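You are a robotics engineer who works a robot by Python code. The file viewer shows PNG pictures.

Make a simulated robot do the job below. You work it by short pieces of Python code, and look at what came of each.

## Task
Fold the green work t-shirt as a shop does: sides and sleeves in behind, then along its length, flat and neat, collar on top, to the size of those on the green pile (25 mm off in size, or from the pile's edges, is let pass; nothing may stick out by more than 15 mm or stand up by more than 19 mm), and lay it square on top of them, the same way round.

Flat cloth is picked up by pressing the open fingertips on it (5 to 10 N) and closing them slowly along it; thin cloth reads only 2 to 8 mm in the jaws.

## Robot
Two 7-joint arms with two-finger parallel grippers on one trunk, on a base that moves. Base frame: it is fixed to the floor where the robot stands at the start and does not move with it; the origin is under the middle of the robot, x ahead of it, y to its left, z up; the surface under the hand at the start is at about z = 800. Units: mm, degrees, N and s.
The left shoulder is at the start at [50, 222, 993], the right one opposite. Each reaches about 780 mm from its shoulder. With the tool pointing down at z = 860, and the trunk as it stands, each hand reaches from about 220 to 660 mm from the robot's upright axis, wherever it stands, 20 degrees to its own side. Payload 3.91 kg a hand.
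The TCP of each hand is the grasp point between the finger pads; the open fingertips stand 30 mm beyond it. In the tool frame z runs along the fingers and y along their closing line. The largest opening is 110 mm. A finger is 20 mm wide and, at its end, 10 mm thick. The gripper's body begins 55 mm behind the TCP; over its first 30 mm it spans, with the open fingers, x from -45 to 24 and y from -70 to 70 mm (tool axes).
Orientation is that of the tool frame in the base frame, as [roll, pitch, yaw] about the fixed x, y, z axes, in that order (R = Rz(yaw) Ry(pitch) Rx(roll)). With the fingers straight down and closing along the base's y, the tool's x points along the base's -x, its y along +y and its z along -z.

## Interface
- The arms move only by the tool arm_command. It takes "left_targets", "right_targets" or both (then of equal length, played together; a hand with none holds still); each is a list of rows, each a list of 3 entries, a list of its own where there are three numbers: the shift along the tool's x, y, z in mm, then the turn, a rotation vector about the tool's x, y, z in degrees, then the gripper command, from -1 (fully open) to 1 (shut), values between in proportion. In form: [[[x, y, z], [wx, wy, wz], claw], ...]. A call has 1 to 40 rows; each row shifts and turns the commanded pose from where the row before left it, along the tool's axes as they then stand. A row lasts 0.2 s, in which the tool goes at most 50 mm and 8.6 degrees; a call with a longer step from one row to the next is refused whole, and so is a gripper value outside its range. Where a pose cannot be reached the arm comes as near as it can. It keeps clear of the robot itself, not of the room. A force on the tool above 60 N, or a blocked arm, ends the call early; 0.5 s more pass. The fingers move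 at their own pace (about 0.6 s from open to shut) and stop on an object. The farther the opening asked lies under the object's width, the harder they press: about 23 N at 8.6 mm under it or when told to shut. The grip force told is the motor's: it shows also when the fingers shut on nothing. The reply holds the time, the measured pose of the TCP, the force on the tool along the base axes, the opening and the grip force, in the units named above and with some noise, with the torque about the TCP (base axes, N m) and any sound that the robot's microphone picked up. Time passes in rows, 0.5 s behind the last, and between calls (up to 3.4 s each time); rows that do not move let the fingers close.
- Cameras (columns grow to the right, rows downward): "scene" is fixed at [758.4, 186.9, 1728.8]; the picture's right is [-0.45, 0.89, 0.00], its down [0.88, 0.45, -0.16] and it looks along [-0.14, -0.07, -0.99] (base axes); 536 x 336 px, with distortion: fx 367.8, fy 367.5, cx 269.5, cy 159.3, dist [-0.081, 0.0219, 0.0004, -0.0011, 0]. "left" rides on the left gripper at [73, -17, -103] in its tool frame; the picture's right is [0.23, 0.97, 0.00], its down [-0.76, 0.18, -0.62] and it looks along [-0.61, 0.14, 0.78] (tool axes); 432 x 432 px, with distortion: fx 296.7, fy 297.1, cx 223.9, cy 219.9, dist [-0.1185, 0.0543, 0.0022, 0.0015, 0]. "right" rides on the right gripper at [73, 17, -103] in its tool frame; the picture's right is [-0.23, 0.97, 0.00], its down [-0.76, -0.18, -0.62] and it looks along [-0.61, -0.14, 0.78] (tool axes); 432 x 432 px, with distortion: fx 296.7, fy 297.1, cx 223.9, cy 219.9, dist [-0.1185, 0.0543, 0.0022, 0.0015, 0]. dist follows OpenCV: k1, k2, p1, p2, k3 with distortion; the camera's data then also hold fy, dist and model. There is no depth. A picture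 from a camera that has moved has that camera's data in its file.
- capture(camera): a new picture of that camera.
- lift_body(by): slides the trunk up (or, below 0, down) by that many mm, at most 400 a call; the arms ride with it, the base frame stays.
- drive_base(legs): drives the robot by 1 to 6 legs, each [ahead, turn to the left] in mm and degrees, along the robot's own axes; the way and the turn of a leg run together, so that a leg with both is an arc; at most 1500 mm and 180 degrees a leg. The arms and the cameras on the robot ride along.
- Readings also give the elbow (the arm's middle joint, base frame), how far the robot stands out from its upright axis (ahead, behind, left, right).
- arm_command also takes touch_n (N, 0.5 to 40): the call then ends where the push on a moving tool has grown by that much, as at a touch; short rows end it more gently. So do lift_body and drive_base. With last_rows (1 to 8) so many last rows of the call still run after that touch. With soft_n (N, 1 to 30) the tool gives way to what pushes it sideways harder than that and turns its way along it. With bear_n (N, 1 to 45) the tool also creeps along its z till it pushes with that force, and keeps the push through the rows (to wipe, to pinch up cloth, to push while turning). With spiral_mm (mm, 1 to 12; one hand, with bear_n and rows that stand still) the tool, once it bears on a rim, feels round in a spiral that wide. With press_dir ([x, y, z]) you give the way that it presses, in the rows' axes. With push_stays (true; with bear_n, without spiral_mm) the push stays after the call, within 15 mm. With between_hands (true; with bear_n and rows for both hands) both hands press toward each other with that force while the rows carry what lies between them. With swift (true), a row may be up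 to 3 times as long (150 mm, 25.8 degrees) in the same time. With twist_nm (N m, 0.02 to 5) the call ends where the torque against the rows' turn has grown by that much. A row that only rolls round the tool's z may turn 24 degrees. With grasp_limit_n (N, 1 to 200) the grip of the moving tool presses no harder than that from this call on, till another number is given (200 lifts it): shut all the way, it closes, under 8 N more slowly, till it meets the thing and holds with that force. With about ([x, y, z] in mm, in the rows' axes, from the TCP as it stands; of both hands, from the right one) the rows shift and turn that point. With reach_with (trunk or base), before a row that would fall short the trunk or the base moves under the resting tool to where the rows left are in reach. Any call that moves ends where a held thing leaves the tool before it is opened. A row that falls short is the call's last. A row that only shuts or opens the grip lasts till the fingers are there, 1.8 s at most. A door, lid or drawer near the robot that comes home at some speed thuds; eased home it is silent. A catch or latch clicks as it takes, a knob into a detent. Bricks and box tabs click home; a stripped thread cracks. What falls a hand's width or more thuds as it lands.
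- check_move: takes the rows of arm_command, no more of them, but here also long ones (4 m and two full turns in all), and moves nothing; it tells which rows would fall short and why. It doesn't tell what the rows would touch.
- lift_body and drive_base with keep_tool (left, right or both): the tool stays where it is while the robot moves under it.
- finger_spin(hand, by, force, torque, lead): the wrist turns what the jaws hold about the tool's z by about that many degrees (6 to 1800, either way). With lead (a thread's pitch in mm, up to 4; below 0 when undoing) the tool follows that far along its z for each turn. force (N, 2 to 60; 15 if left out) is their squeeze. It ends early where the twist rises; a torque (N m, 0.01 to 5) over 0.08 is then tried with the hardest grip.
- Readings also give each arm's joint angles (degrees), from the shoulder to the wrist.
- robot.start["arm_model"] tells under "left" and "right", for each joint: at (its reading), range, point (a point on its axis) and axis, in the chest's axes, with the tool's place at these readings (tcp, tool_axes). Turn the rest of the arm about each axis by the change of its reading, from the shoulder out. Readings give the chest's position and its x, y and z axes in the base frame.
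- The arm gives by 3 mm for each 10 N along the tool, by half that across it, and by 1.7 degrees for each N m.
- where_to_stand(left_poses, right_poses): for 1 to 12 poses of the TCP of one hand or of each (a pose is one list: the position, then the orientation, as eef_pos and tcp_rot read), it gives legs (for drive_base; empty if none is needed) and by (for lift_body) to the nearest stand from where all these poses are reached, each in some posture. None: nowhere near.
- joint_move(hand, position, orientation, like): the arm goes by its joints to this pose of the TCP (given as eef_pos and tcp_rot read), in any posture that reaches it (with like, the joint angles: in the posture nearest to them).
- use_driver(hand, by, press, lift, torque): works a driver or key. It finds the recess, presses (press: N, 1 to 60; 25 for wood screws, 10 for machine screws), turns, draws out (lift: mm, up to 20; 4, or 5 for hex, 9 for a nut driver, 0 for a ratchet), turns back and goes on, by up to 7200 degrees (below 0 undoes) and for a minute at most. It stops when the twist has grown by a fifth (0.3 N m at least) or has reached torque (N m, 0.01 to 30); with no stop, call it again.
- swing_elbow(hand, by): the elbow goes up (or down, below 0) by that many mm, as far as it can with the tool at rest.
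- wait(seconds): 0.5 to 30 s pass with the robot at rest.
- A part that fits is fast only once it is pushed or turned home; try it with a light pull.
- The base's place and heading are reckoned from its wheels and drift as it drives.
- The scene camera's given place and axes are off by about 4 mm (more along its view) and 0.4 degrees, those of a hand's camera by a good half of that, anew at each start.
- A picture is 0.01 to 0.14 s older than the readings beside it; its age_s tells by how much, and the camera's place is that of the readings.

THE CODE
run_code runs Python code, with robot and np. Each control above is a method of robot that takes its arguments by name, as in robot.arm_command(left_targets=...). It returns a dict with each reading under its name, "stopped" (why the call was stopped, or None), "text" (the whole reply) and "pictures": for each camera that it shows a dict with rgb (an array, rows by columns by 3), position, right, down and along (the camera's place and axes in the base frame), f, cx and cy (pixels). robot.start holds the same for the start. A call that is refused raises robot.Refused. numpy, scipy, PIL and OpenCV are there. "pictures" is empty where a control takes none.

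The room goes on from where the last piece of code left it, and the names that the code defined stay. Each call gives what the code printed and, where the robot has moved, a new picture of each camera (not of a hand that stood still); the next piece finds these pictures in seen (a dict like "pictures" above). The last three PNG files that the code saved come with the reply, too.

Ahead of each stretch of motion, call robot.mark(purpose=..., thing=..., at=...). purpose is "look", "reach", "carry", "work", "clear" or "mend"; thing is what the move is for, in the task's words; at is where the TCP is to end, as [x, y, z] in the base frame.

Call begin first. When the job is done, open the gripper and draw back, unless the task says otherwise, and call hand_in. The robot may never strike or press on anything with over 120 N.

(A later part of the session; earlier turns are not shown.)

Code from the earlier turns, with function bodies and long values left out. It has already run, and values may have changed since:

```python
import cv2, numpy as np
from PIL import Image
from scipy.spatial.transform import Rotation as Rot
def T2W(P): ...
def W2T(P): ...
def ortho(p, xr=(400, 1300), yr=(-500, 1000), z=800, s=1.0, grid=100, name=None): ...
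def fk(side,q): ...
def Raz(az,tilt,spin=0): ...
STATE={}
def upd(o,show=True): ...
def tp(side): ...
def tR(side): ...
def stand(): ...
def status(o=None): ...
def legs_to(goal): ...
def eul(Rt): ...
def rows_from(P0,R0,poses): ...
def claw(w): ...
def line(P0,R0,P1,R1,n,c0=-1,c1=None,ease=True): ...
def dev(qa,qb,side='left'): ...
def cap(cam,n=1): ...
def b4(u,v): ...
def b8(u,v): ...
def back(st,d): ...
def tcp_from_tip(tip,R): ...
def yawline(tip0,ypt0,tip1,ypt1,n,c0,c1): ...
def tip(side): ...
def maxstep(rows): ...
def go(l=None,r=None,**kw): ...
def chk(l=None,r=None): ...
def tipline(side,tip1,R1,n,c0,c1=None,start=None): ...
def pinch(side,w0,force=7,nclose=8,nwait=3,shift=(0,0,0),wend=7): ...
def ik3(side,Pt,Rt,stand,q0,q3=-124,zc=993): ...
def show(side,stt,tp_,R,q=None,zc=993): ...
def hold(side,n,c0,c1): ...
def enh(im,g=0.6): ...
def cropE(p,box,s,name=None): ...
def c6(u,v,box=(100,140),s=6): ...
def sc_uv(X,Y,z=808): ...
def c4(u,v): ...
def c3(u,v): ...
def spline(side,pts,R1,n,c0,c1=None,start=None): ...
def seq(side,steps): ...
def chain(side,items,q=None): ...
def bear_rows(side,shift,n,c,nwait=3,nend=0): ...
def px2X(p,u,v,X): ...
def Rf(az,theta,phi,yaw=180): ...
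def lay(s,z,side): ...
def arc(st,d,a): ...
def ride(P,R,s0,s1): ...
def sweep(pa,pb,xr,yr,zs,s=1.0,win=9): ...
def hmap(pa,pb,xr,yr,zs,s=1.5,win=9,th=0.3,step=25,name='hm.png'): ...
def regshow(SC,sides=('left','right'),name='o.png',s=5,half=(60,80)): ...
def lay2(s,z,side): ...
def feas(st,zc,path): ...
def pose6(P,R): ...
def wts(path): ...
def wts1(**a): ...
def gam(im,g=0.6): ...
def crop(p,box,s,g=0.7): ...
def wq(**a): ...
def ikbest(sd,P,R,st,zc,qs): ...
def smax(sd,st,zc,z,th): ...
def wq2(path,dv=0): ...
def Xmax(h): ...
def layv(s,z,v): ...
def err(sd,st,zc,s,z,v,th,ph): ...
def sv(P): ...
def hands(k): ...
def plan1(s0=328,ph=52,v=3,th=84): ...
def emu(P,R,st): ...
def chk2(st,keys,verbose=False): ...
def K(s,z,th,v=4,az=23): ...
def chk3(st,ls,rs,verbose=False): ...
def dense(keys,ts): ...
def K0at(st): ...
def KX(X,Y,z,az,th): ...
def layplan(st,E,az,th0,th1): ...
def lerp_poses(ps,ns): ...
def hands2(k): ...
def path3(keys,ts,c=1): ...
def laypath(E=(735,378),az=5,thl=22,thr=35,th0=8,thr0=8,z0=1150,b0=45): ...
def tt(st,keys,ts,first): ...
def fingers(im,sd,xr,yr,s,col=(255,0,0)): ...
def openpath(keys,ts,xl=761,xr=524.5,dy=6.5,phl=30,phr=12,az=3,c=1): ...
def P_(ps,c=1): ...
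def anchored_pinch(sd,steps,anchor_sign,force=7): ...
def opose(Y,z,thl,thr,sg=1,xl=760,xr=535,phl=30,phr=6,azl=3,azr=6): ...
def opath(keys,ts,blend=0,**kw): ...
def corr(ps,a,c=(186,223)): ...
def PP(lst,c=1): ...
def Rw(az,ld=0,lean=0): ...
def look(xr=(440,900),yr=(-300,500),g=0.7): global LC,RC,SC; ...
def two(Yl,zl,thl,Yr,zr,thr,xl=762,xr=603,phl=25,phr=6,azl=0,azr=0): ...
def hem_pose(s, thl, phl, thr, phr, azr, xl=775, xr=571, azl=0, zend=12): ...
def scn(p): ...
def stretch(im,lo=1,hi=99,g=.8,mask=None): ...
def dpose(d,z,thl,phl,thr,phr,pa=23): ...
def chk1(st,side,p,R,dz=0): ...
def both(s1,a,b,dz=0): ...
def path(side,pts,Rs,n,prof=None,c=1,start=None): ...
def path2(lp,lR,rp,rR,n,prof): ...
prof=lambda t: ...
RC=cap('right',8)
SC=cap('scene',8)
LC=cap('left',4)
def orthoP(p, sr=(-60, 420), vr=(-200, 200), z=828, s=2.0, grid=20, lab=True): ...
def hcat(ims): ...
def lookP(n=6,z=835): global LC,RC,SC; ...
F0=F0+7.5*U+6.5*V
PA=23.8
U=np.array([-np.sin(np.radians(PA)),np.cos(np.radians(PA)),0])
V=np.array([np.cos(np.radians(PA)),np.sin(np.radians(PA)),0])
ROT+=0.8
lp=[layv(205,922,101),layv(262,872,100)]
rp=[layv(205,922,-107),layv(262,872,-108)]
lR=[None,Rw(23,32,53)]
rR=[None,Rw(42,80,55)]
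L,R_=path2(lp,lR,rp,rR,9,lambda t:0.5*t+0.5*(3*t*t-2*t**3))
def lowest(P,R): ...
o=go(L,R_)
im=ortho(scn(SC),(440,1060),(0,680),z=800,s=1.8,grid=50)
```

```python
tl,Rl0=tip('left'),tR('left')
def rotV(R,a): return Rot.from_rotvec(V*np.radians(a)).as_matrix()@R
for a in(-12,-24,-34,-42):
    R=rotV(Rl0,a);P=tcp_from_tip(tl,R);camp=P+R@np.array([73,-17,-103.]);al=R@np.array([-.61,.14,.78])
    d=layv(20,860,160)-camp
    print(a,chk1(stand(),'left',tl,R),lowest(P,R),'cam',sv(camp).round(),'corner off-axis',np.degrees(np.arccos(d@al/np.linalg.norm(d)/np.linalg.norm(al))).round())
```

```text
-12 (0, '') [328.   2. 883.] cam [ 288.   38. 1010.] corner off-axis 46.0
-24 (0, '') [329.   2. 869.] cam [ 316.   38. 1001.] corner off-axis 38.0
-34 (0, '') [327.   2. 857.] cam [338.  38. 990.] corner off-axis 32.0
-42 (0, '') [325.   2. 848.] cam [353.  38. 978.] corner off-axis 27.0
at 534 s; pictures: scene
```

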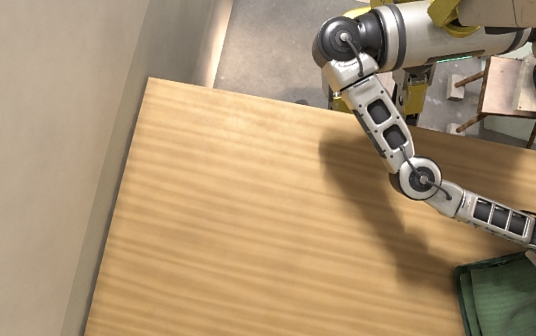

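```python
lp=[layv(228,903,101),layv(192,938,101)];rp=[layv(228,903,-107),layv(192,938,-107)]
lR=[None,Rw(21,17,52)];rR=[None,Rw(38,70,52)]
L,R_=path2(lp,lR,rp,rR,5,lambda t:0.6*t+0.4*(3*t*t-2*t**3))
if chk(L,R_):
    robot.mark(purpose='mend',thing='green t-shirt',at=T2W(L[-1][0]).tolist())
    o=go(L,R_);status(o);lookP(z=850);LCa,RCa,SCa=LC,RC,SC;print(sv(W2T(LC['position'])))
```

```text
L (np.float64(21.8), np.float64(2.89))
R (np.float64(22.4), np.float64(2.05))
every row is in reach
stopped: None t 535.4
  left [933.8 706.9 956. ] F [-0.5 -1.1 -0.5] w 8.2 gf 20.3 elb [ 506.  621. 1056.] q [  86.   18.  -76.   37.   62.  -44. -157.]
  right [757.2 608.1 956.7] F [-2.3  0.8 -0.9] w 6.2 gf 14.5 elb [ 687.  179. 1061.] q [  88.   -4.  -86.   65. -116.   45.   61.]
  stand [302.2 219.5  21.3] chest [226.0, 296.4, 1070.4]
stopped: None t 535.4
  left [933.8 706.9 956. ] F [-0.5 -1.1 -0.5] w 8.2 gf 20.3 elb [ 506.  621. 1056.] q [  86.   18.  -76.   37.   62.  -44. -157.]
  right [757.2 608.1 956.7] F [-2.3  0.8 -0.9] w 6.2 gf 14.5 elb [ 687.  179. 1061.] q [  88.   -4.  -86.   65. -116.   45.   61.]
  stand [302.2 219.5  21.3] chest [226.0, 296.4, 1070.4]
[ 219.20656267   43.46813807 1076.9       ]
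at 536 s; pictures: scene, right, left, b.png, a.png, c.png
```

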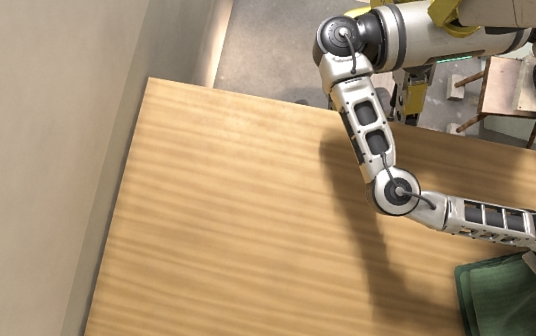

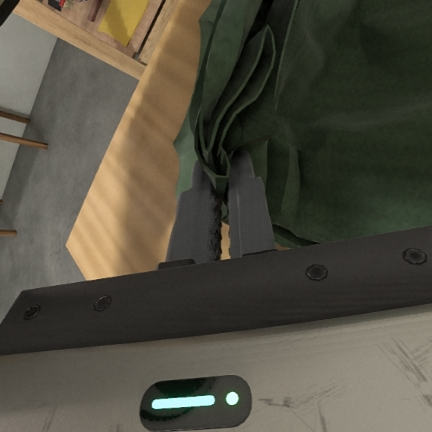

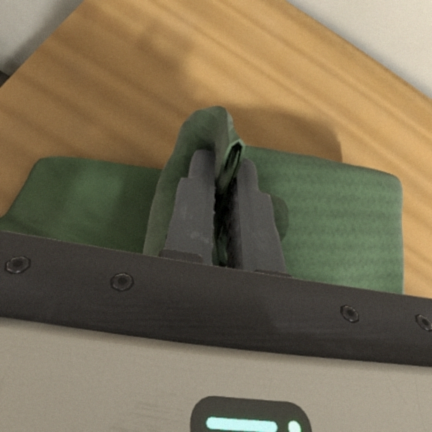

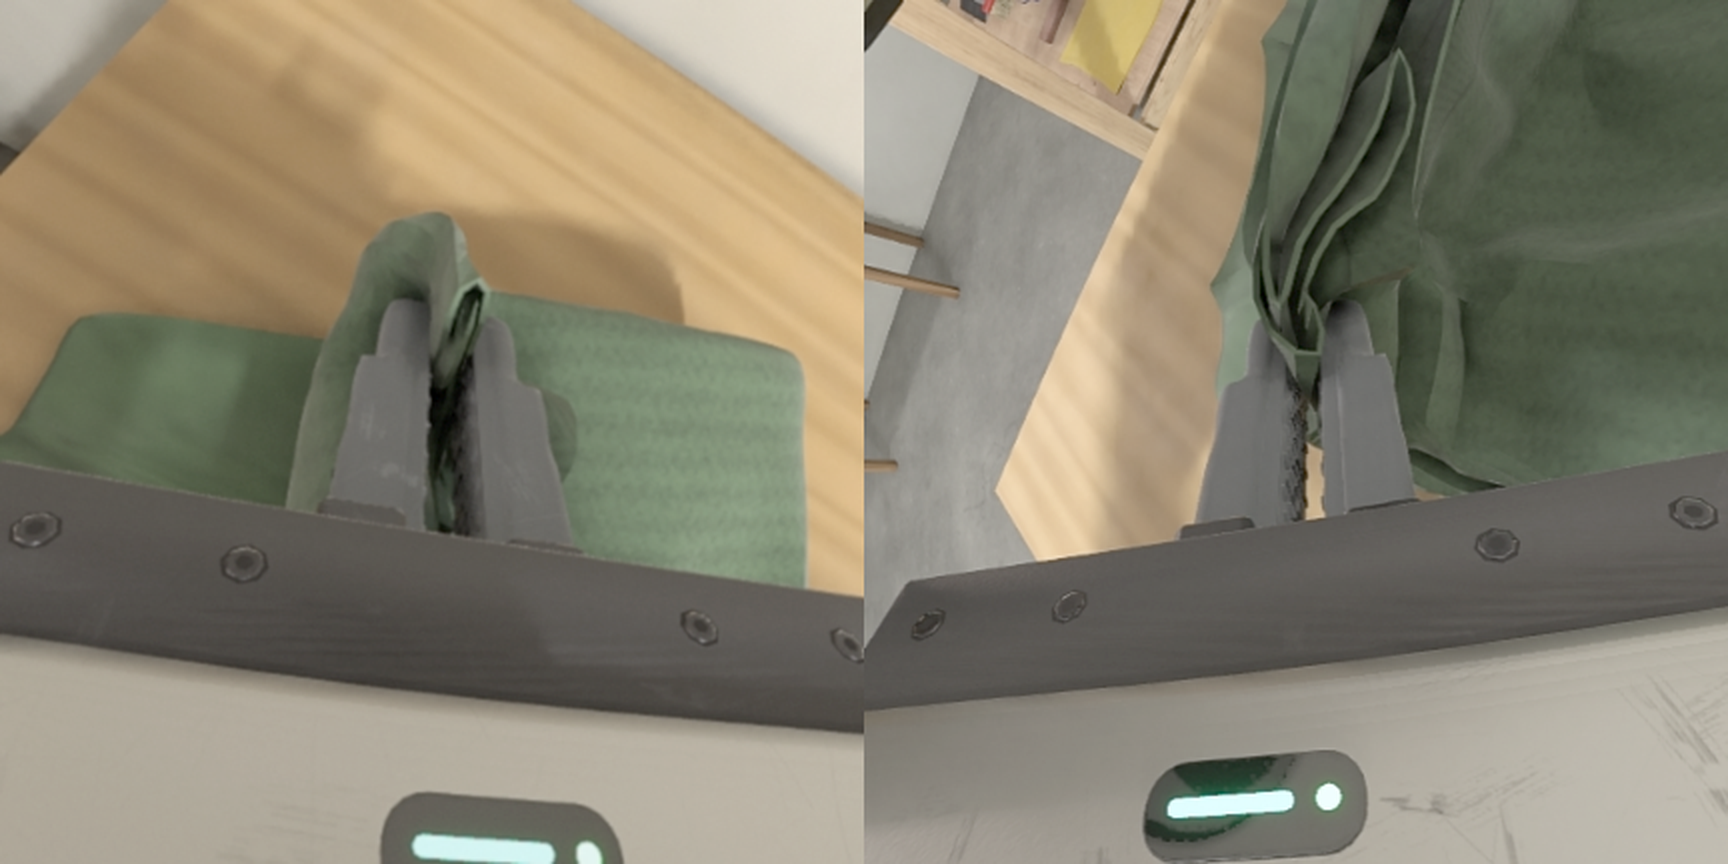

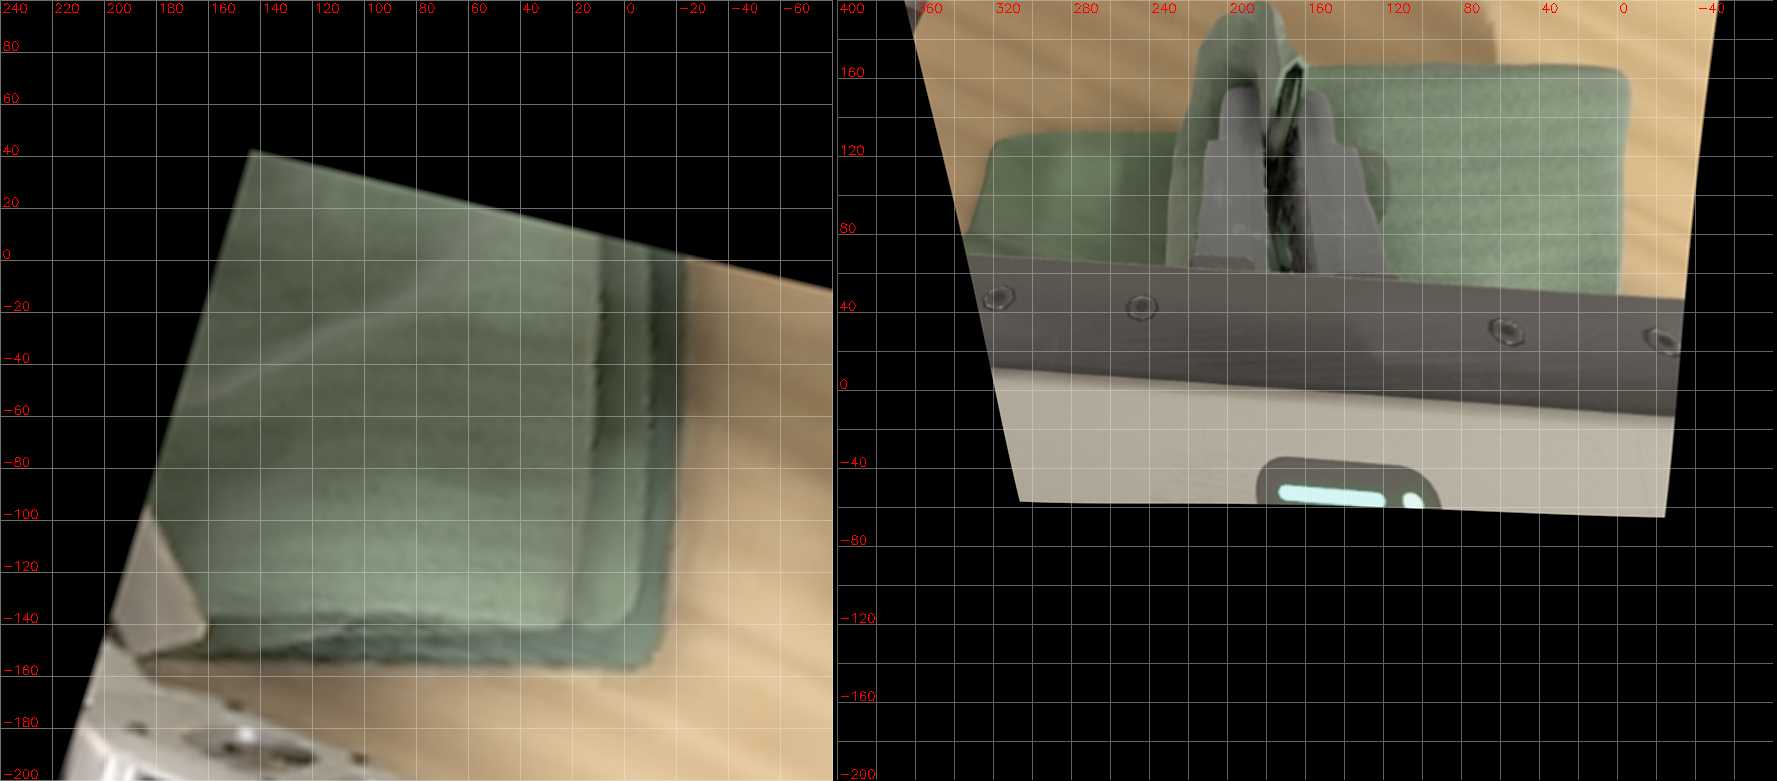

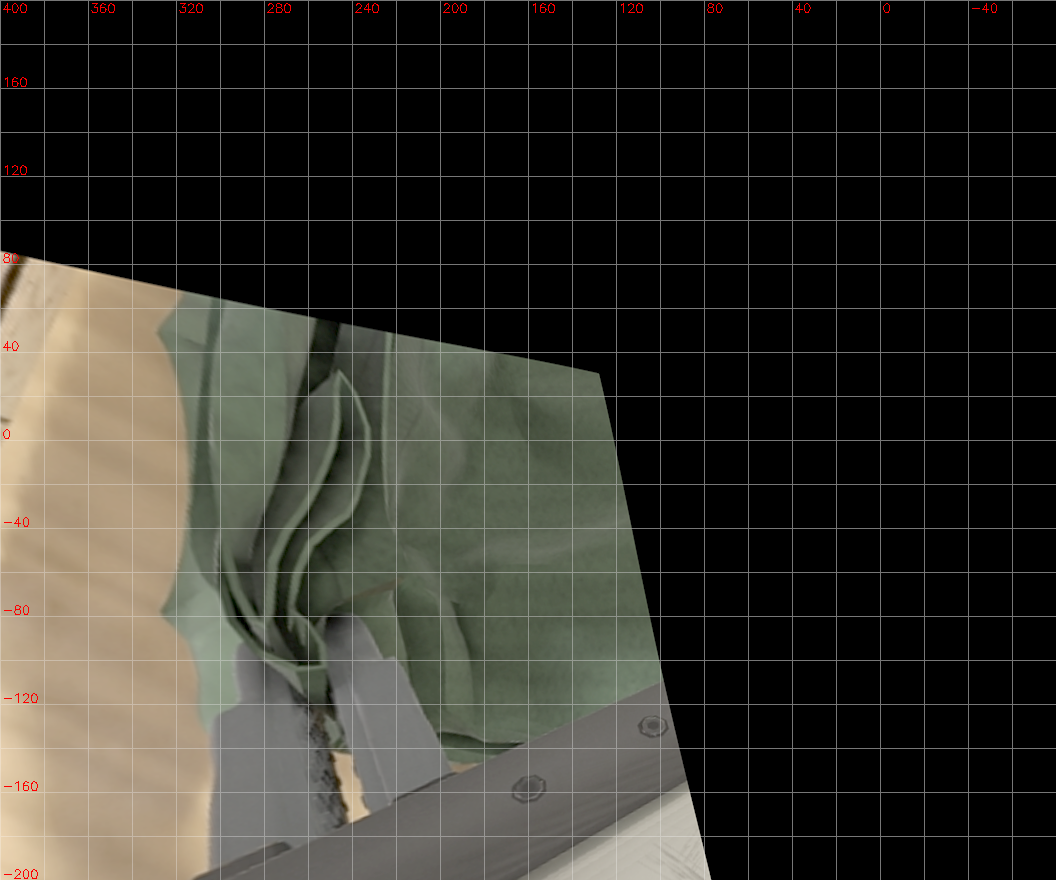

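```python
sx,sy=298,219
for Yf in(130,155,180):
  Yg=Yf-275
  a=(np.array([740,Yg-8,803.]),Rf(0,6,14));b=(np.array([534,Yg-8,803.]),Rf(-8,6,10))
  print('shoulder pinch',Yf,[both((sx,sy,h),a,b) for h in(-20,-24)],both((286,210,-31),a,b))
  Yh=Yf+315
  a=(np.array([728,Yh,803.]),Rf(0,-5,14));b=(np.array([545,Yh,803.]),Rf(10,-4,10))
  print('hem pinch',Yf,[both((sx,sy,h),a,b) for h in(8,14,21)])
for h in(-24,-10,0,10,21):
  out=[]
  for Y,z in((60,950),(160,950),(160,1090),(230,1000),(300,950),(380,900)):
    a=(np.array([740,Y,z]),Rf(0,-10,14));b=(np.array([534,Y,z]),Rf(4,10,4))
    out.append((Y,z,both((sx,sy,h),a,b)))
  print(h,out)
```

```text
shoulder pinch 130 ['l143(t 2 at its e)', 'l115(t 2 at its e)'] l51(t 2 at its e)
hem pinch 130 ['r10(t 2 at its e)', 'ok', 'ok']
shoulder pinch 155 ['l104(t 2 at its e)', 'l73(t 2 at its e)'] ok
hem pinch 155 ['l14(arm would me) r51(t 2 at its e)', 'ok', 'ok']
shoulder pinch 180 ['l65(t 2 at its e)', 'l30(t 2 at its e)'] ok
hem pinch 180 ['l37(arm would me) r85(t 2 at its e)', 'l6(arm would me) r41(t 2 at its e)', 'ok']
-24 [(60, 950, 'ok'), (160, 950, 'ok'), (160, 1090, 'ok'), (230, 1000, 'ok'), (300, 950, 'ok'), (380, 900, 'r56(t 2 at its e)')]
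-10 [(60, 950, 'ok'), (160, 950, 'ok'), (160, 1090, 'ok'), (230, 1000, 'ok'), (300, 950, 'ok'), (380, 900, 'ok')]
0 [(60, 950, 'r46(t 4 at its e)'), (160, 950, 'ok'), (160, 1090, 'ok'), (230, 1000, 'ok'), (300, 950, 'ok'), (380, 900, 'ok')]
10 [(60, 950, 'r125(t 4 at its e)'), (160, 950, 'r36(t 4 at its e)'), (160, 1090, 'ok'), (230, 1000, 'ok'), (300, 950, 'ok'), (380, 900, 'ok')]
21 [(60, 950, 'l146(arm would me) r207(t 4 at its e)'), (160, 950, 'r102(t 4 at its e)'), (160, 1090, 'ok'), (230, 1000, 'ok'), (300, 950, 'ok'), (380, 900, 'ok')]
at 536 s; pictures: scene
```

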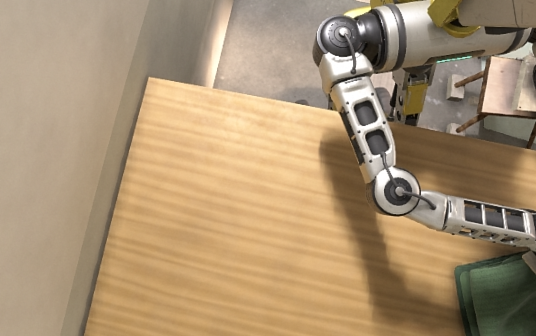

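```python
lp=[layv(120,1018,92),layv(45,1095,50),layv(-50,1122,-60),(790,290,1115),(741,168,1100)]
rp=[layv(120,1018,-116),layv(45,1095,-158),layv(-50,1122,-268)+[-2,4,0],(586,252,1115),(533,168,1100)]
lR=[Rw(21,14,54),Rw(21,6,54),None,None,Rw(0,-30,22)];rR=[None,Rw(28,52,34),None,None,Rw(4,60,8)]
L,R_=path2(lp,lR,rp,rR,28,prof)
print([round(np.linalg.norm((a[0]+30*a[1][:,2])-(b[0]+30*b[1][:,2]))) for a,b in zip(L,R_)])
e=[(x[-1][0]+30*x[-1][1][:,2],x[-1][1]) for x in(L,R_)]
print([both((290,215,h),*e) for h in(21,0,-20,-33)])
if chk(L,R_):
    robot.mark(purpose='mend',thing='green t-shirt',at=T2W(L[-1][0]).tolist())
    o=go(L,R_);status(o);look((440,1000),(-100,650))
```

```text
[209, 209, 208, 208, 208, 208, 208, 208, 208, 208, 208, 208, 208, 208, 208, 208, 208, 208, 208, 208, 207, 207, 207, 207, 208, 208, 208, 208]
['ok', 'ok', 'r5(arm would me)', 'ok']
L (np.float64(33.9), np.float64(3.12))
R (np.float64(33.1), np.float64(3.01))
every row is in reach
stopped: None t 542.0
  left [ 729.1  175.2 1127.9] F [-0.   1.4 -0.4] w 8.2 gf 20.1 elb [ 541.  442. 1183.] q [ 112.  -17.  -66.   63.   90.  -95. -118.]
  right [ 529.3  165.3 1127.5] F [-0.6  1.7  0.4] w 5.9 gf 14.8 elb [ 653.  -92. 1220.] q [130.  45. -64. 130. -38. 102. 117.]
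  stand [302.2 219.5  21.3] chest [226.1, 296.4, 1070.6]
stopped: None t 542.0
  left [ 729.1  175.2 1127.9] F [-0.   1.4 -0.4] w 8.2 gf 20.1 elb [ 541.  442. 1183.] q [ 112.  -17.  -66.   63.   90.  -95. -118.]
  right [ 529.3  165.3 1127.5] F [-0.6  1.7  0.4] w 5.9 gf 14.8 elb [ 653.  -92. 1220.] q [130.  45. -64. 130. -38. 102. 117.]
  stand [302.2 219.5  21.3] chest [226.1, 296.4, 1070.6]
at 542 s; pictures: scene, right, left, b.png, a.png
```

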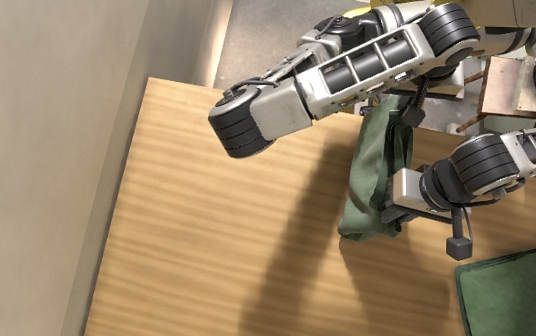

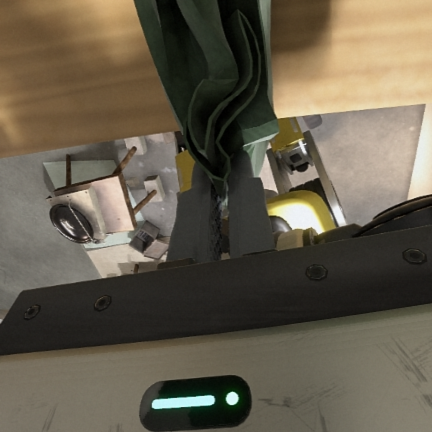

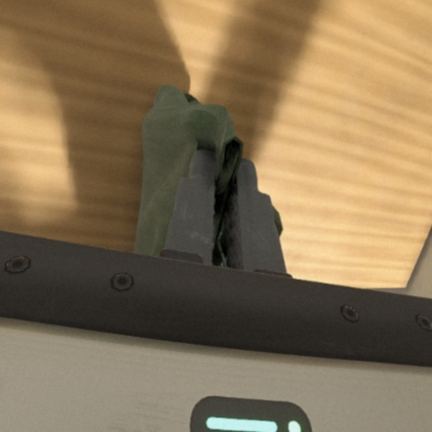

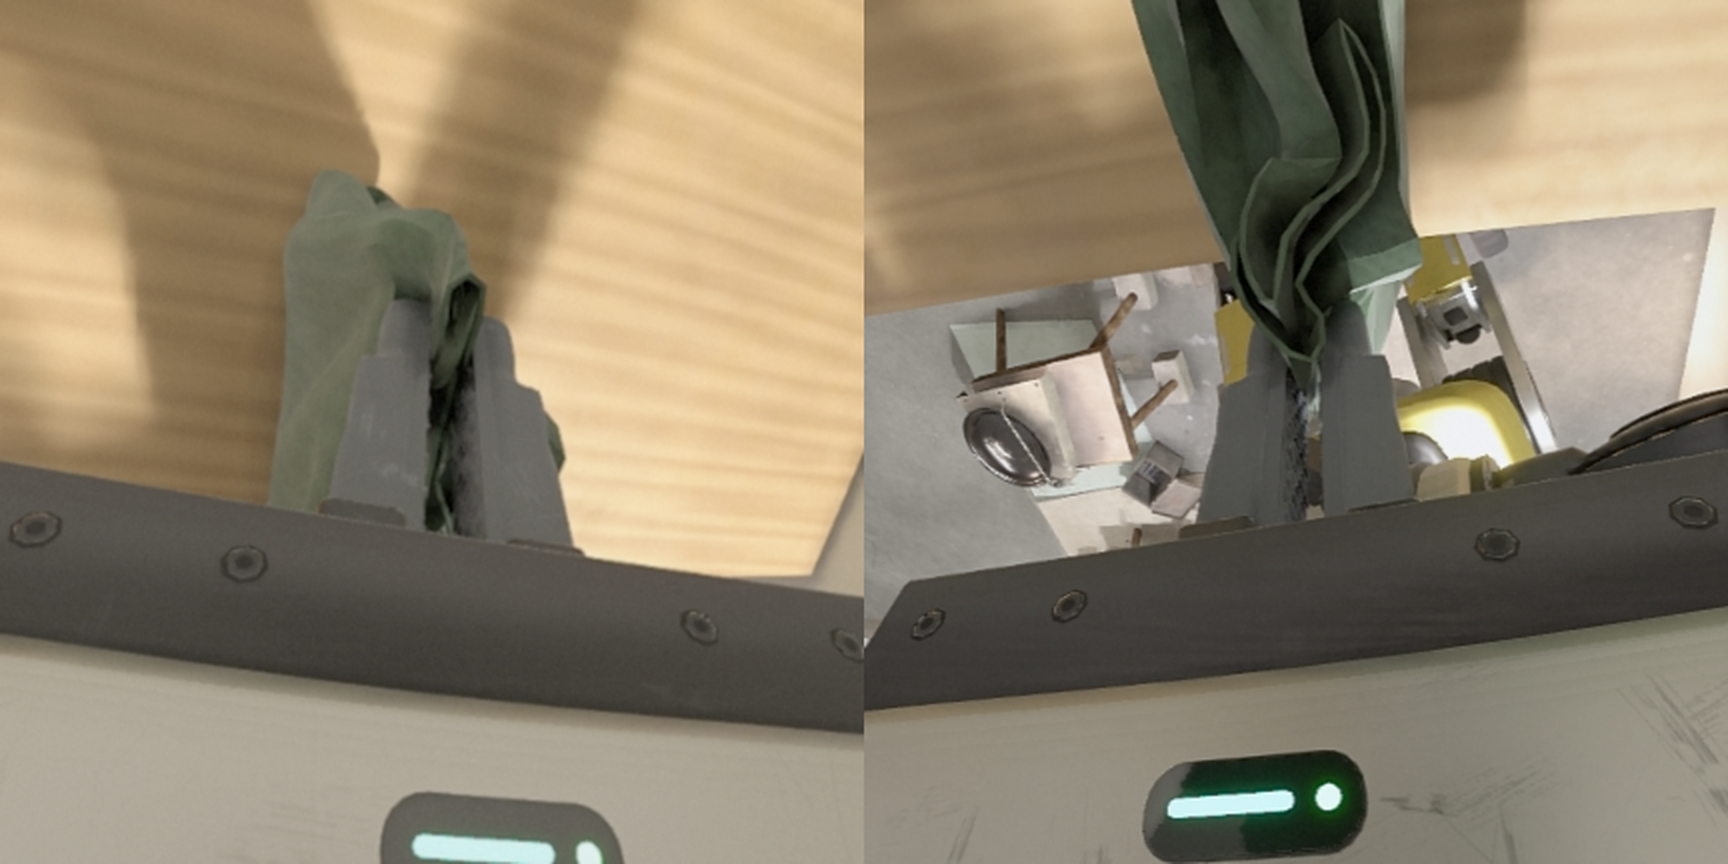

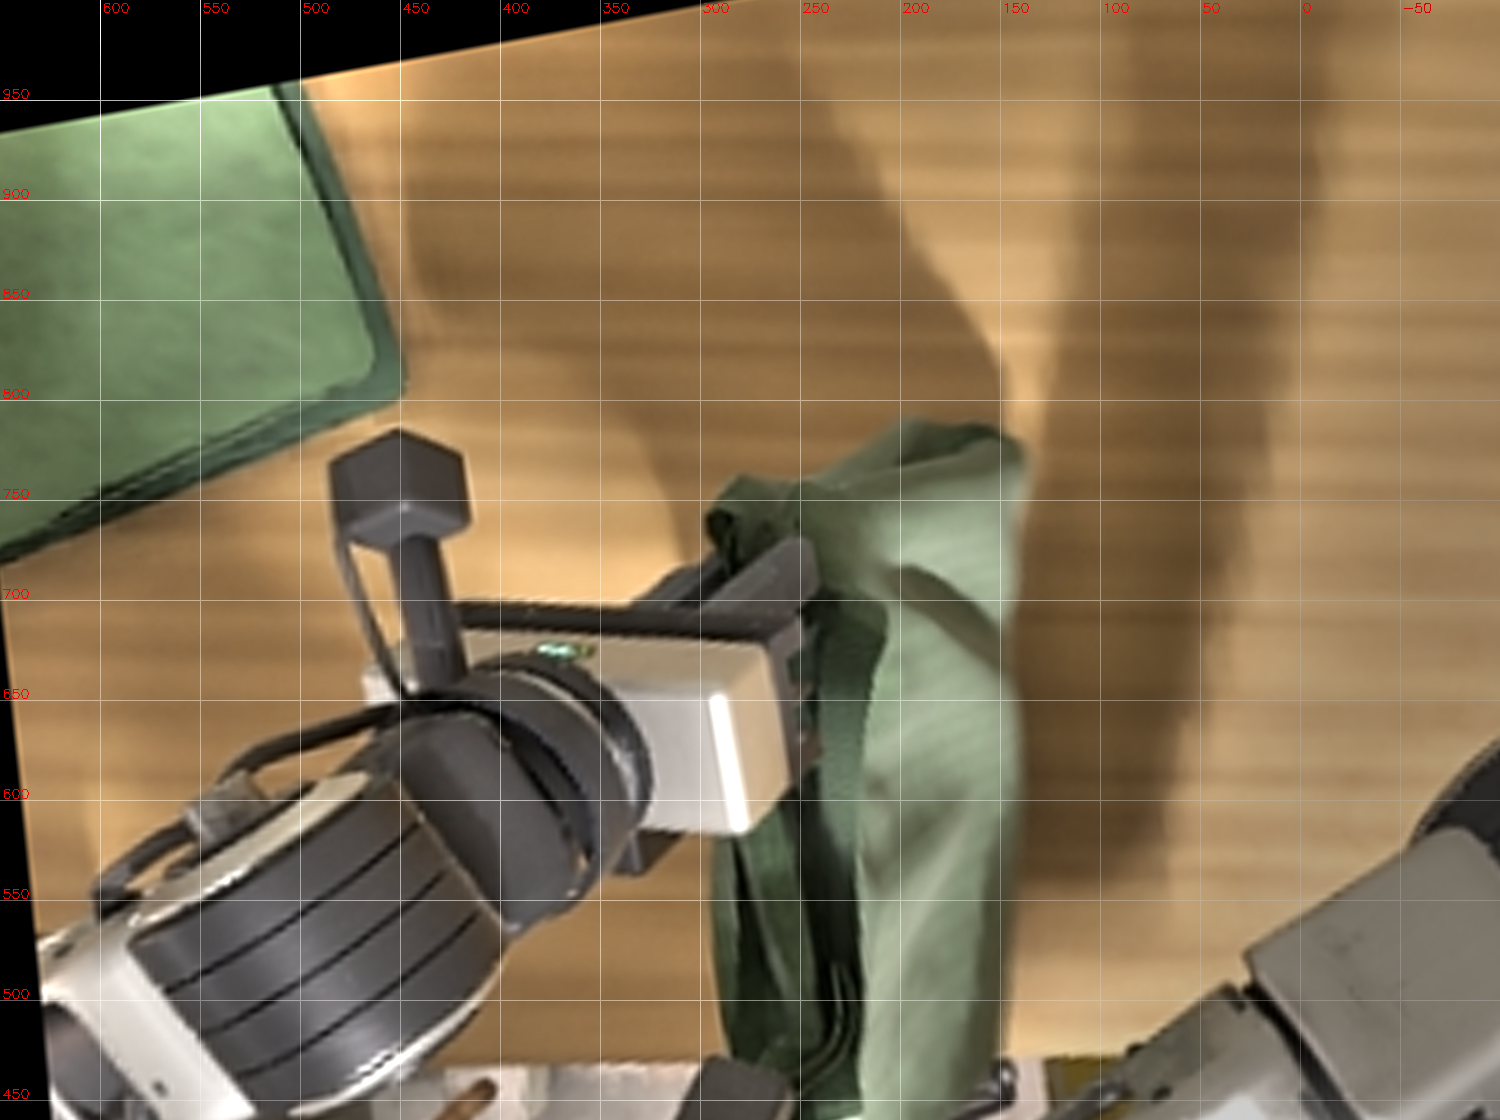

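```python
cur_l=(tip('left'),tR('left'));cur_r=(tip('right'),tR('right'))
legs=[[-21,0],[0,-52]]
s=stand();ok=True
for d,a in legs:
    for fr in((1,) if a==0 else (0.3,0.6,0.8,1,1.04)):
        s1=arc(s,d*fr,a*fr);r=both(s1,cur_l,cur_r);print(np.round(s1,1),round(Xmax(s1[2])),r);ok&=(r=='ok')
    s=s1
if ok:
    robot.mark(purpose='mend',thing='green t-shirt',at=T2W(tp('left')).tolist())
    o=upd(robot.drive_base(legs=legs,keep_tool='both'));status(o);print(tip('left'),tip('right'))
    ROT-=2.0;SC=cap('scene',6);regshow(SC);Image.fromarray(enh(ortho(scn(SC),(440,1000),(-100,650),z=808,s=2,grid=50),.7)).save('a.png')
```

```text
[282.7 211.9  21.3] 307 ok
[282.7 211.9   5.7] 344 ok
[282.7 211.9  -9.9] 333 ok
[282.7 211.9 -20.3] 309 r26(arm would me)
[282.7 211.9 -30.7] 289 r99(arm would me)
[282.7 211.9 -32.8] 286 r110(arm would me)
at 543 s; pictures: scene
```

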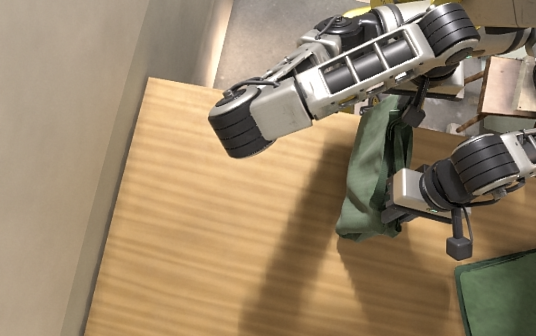

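```python
for Y,z in((135,1065),(110,1040)):
  for ld,ln in((90,10),(150,14),(180,14),(120,22)):
    a=(np.array([764,Y,z]),Rw(0,-30,22));b=(np.array([556,Y,z]),Rw(2,ld,ln))
    print(Y,ld,ln,[both(s_,a,b) for s_ in((302,219.5,21.3),(283,212,21),(283,212,0),(283,212,-20),(283,212,-33))])
```

```text
135 90 10 ['l6(arm would me)', 'l12(arm would me)', 'ok', 'ok', 'ok']
135 150 14 ['l6(arm would me)', 'l12(arm would me)', 'ok', 'ok', 'ok']
135 180 14 ['l6(arm would me)', 'l12(arm would me)', 'ok', 'ok', 'ok']
135 120 22 ['l6(arm would me)', 'l12(arm would me)', 'ok', 'ok', 'ok']
110 90 10 ['l32(arm would me)', 'l37(arm would me)', 'ok', 'ok', 'ok']
110 150 14 ['l32(arm would me)', 'l37(arm would me)', 'ok', 'ok', 'ok']
110 180 14 ['l32(t 2 at its e)', 'l36(arm would me)', 'ok', 'ok', 'ok']
110 120 22 ['l32(t 2 at its e)', 'l36(arm would me)', 'ok', 'ok', 'ok']
at 543 s; pictures: scene
```

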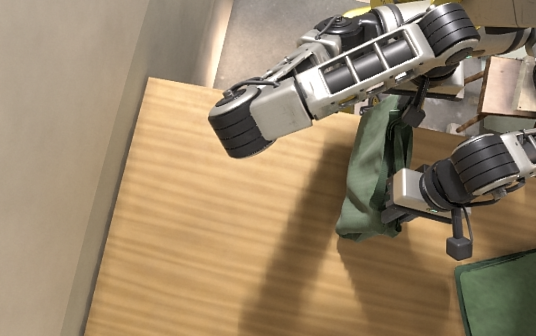

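```python
a=(np.array([760,135,1065.]),Rw(0,-38,29));b=(np.array([552,135,1065.]),Rw(2,130,14))
rs=[both(s_,a,b) for s_ in((302,219.5,21.3),(283,212,21),(283,212,0),(283,212,-15),(283,212,-25),(283,212,-34))];print(rs)
L=spline('left',[a[0]],a[1],4,1);R_=spline('right',[b[0]],b[1],4,1)
if all(r=='ok' for r in rs) and chk(L,R_):
    robot.mark(purpose='mend',thing='green t-shirt',at=T2W(L[-1][0]).tolist())
    go(L,R_)
    o=upd(robot.drive_base(legs=legs,keep_tool='both'));status(o);print(tip('left'),tip('right'))
    ROT-=2.0;SC=cap('scene',6);regshow(SC);Image.fromarray(enh(ortho(scn(SC),(440,1000),(-100,650),z=808,s=2,grid=50),.7)).save('a.png')
```

```text
['ok', 'ok', 'ok', 'ok', 'ok', 'ok']
L (np.float64(15.0), np.float64(2.22))
R (np.float64(16.2), np.float64(4.03))
every row is in reach
stopped: None t 544.2
  left [ 748.4  143.8 1091.8] F [ 0.1  1.4 -0.4] w 8.2 gf 19.4 elb [ 551.  440. 1157.] q [ 107.  -18.  -70.   65.   86.  -84. -115.]
  right [ 556.1  129.4 1093.5] F [-1.4 -0.1  0.1] w 5.9 gf 14.6 elb [ 644. -157. 1148.] q [117.  63. -64. 134. -37. 101. 106.]
  stand [302.2 219.5  21.3] chest [225.9, 296.5, 1070.7]
stopped: None t 553.0
  left [ 746.8  131.7 1091.9] F [ 0.8 -0.5 -0.8] w 8.2 gf 19.9 elb [ 725.  443. 1126.] q [ 103.   48.  -66.  114.   87. -101.  -85.]
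  right [ 554.2  122.3 1093.6] F [-0.2 -0.1  0.5] w 5.9 gf 14.6 elb [ 440. -145. 1181.] q [111.   3. -72.  91. -55. 102.  65.]
  stand [279.3 215.7 -32.2] chest [209.4, 283.6, 1070.0]
stopped: None t 553.0
  left [ 746.8  131.7 1091.9] F [ 0.8 -0.5 -0.8] w 8.2 gf 19.9 elb [ 725.  443. 1126.] q [ 103.   48.  -66.  114.   87. -101.  -85.]
  right [ 554.2  122.3 1093.6] F [-0.2 -0.1  0.5] w 5.9 gf 14.6 elb [ 440. -145. 1181.] q [111.   3. -72.  91. -55. 102.  65.]
  stand [279.3 215.7 -32.2] chest [209.4, 283.6, 1070.0]
[ 757.75036273  122.29052203 1065.59991328] [ 549.69408739  128.04821623 1064.50222992]
at 553 s; pictures: scene, right, left, o.png, a.png
```

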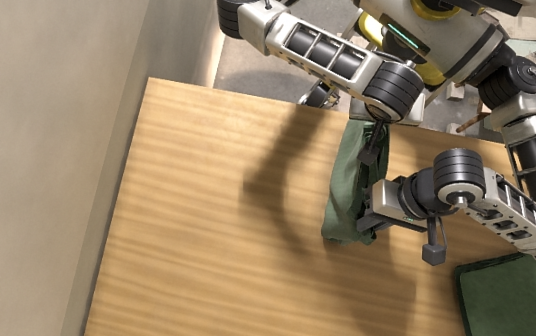

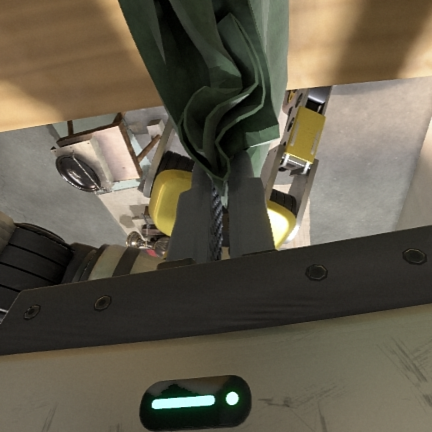

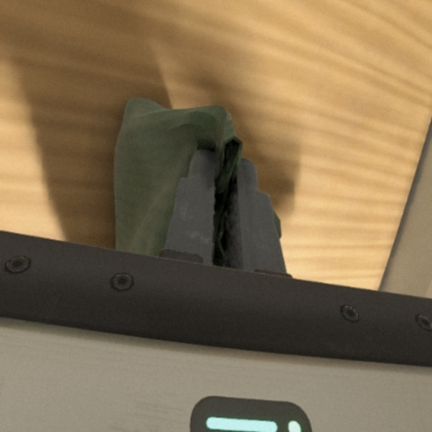

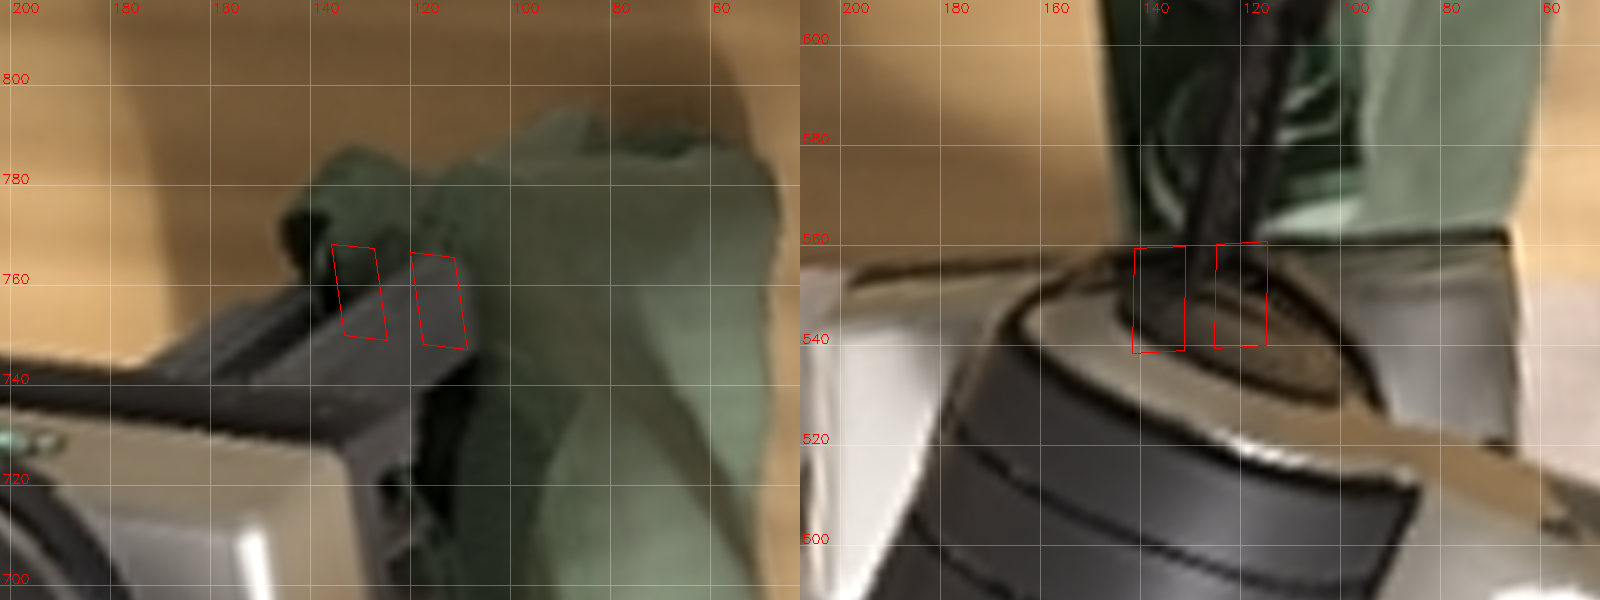

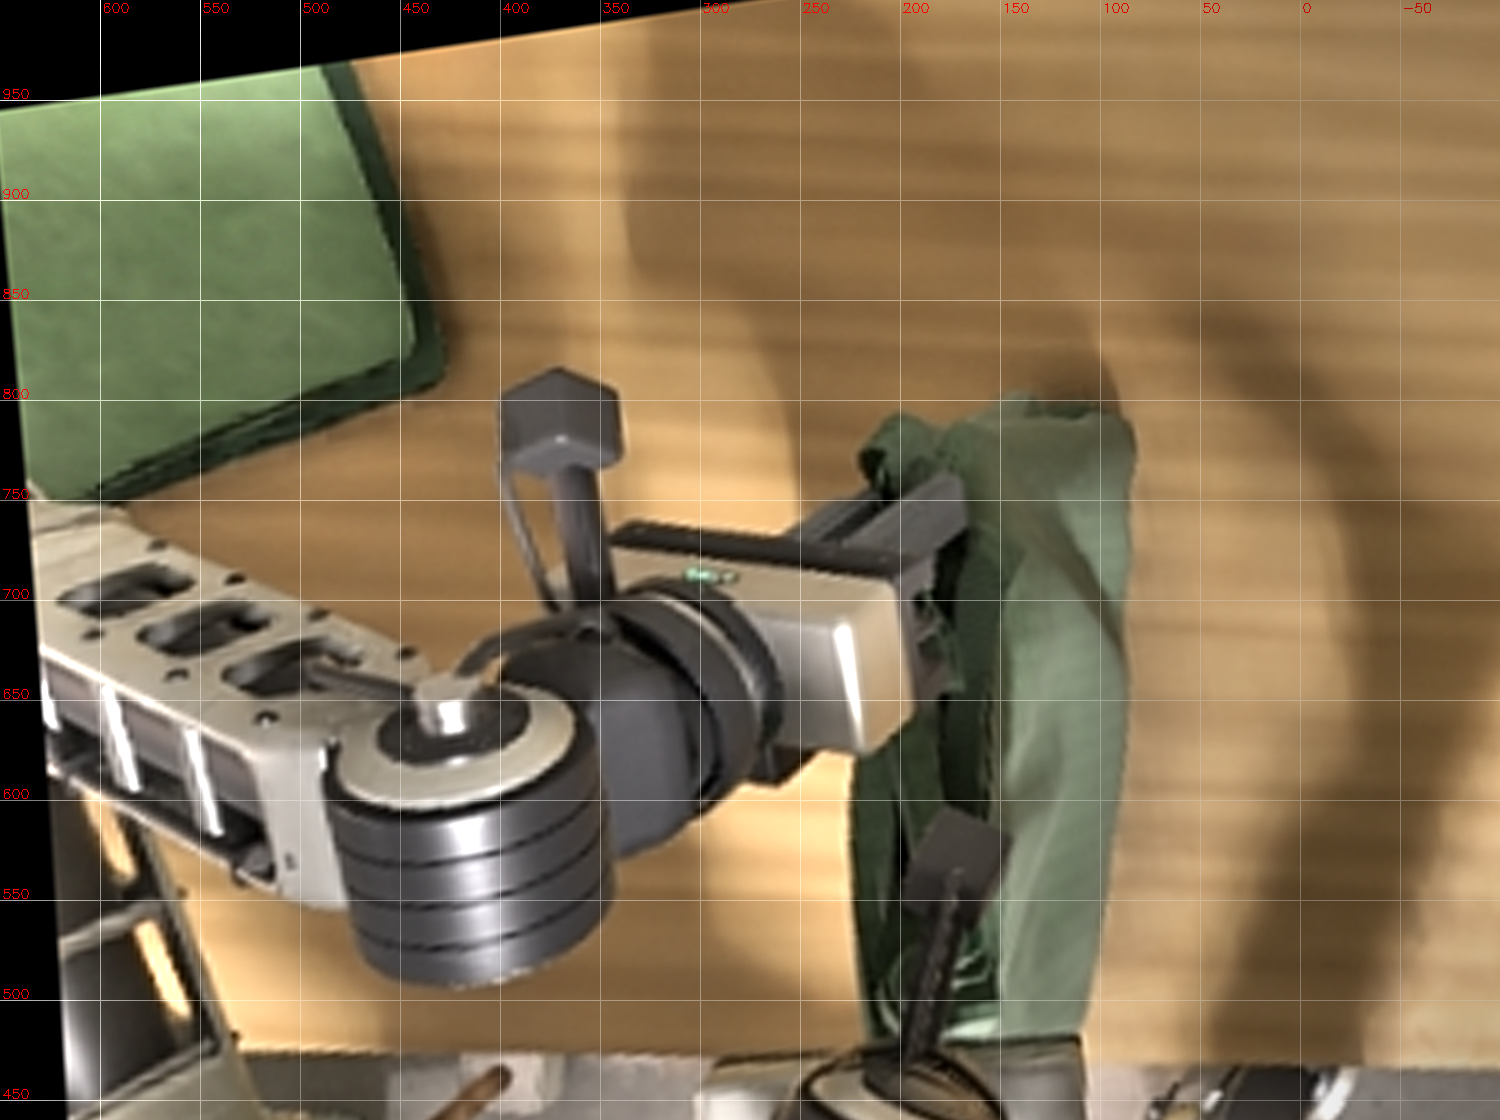

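```python
st=stand()
for Y in(-100,-115,-130):
    print(Y,[(th,ph,chk1(st,'left',(754,Y,826),Rf(0,th,ph))[0]) for th,ph in((6,14),(0,14),(0,24),(-6,20),(-12,20))])
lp=[(757,55,1000),(755,-35,912),(754,-112,832)];rp=[(549,58,1000),(547,-33,912),(546,-110,832)]
L,R_=path2(lp,[None,None,Rf(0,-4,20)],rp,[None,None,Rf(-6,8,14)],12,lambda t:0.6*t+0.4*(3*t*t-2*t**3))
if chk(L,R_):
    robot.mark(purpose='mend',thing='green t-shirt',at=T2W(L[-1][0]).tolist())
    o=go(L,R_);status(o);look((440,900),(-250,300))
```

```text
-100 [(6, 14, 267.0), (0, 14, 260.0), (0, 24, 266.0), (-6, 20, 256.0), (-12, 20, 249.0)]
-115 [(6, 14, 278.0), (0, 14, 272.0), (0, 24, 277.0), (-6, 20, 269.0), (-12, 20, 262.0)]
-130 [(6, 14, 290.0), (0, 14, 284.0), (0, 24, 289.0), (-6, 20, 281.0), (-12, 20, 275.0)]
L (np.float64(33.4), np.float64(1.46))
R (np.float64(33.0), np.float64(2.44))
every row is in reach
stopped: None t 556.3
  left [ 742.9 -109.6  859.8] F [ 1.7  0.4 -0.7] w 8.2 gf 20.3 elb [ 674.  191. 1047.] q [ 86.  -2. -89.  59.  66. -86. -85.]
  right [ 537.6 -113.7  860.1] F [-0.1  0.3  1.7] w 5.9 gf 14.1 elb [ 249. -295. 1043.] q [  82.   53.  -86.  123. -100.   74.   45.]
  stand [279.3 215.7 -32.2] chest [209.2, 283.8, 1069.5]
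stopped: None t 556.3
  left [ 742.9 -109.6  859.8] F [ 1.7  0.4 -0.7] w 8.2 gf 20.3 elb [ 674.  191. 1047.] q [ 86.  -2. -89.  59.  66. -86. -85.]
  right [ 537.6 -113.7  860.1] F [-0.1  0.3  1.7] w 5.9 gf 14.1 elb [ 249. -295. 1043.] q [  82.   53.  -86.  123. -100.   74.   45.]
  stand [279.3 215.7 -32.2] chest [209.2, 283.8, 1069.5]
at 557 s; pictures: scene, right, left, b.png, a.png
```

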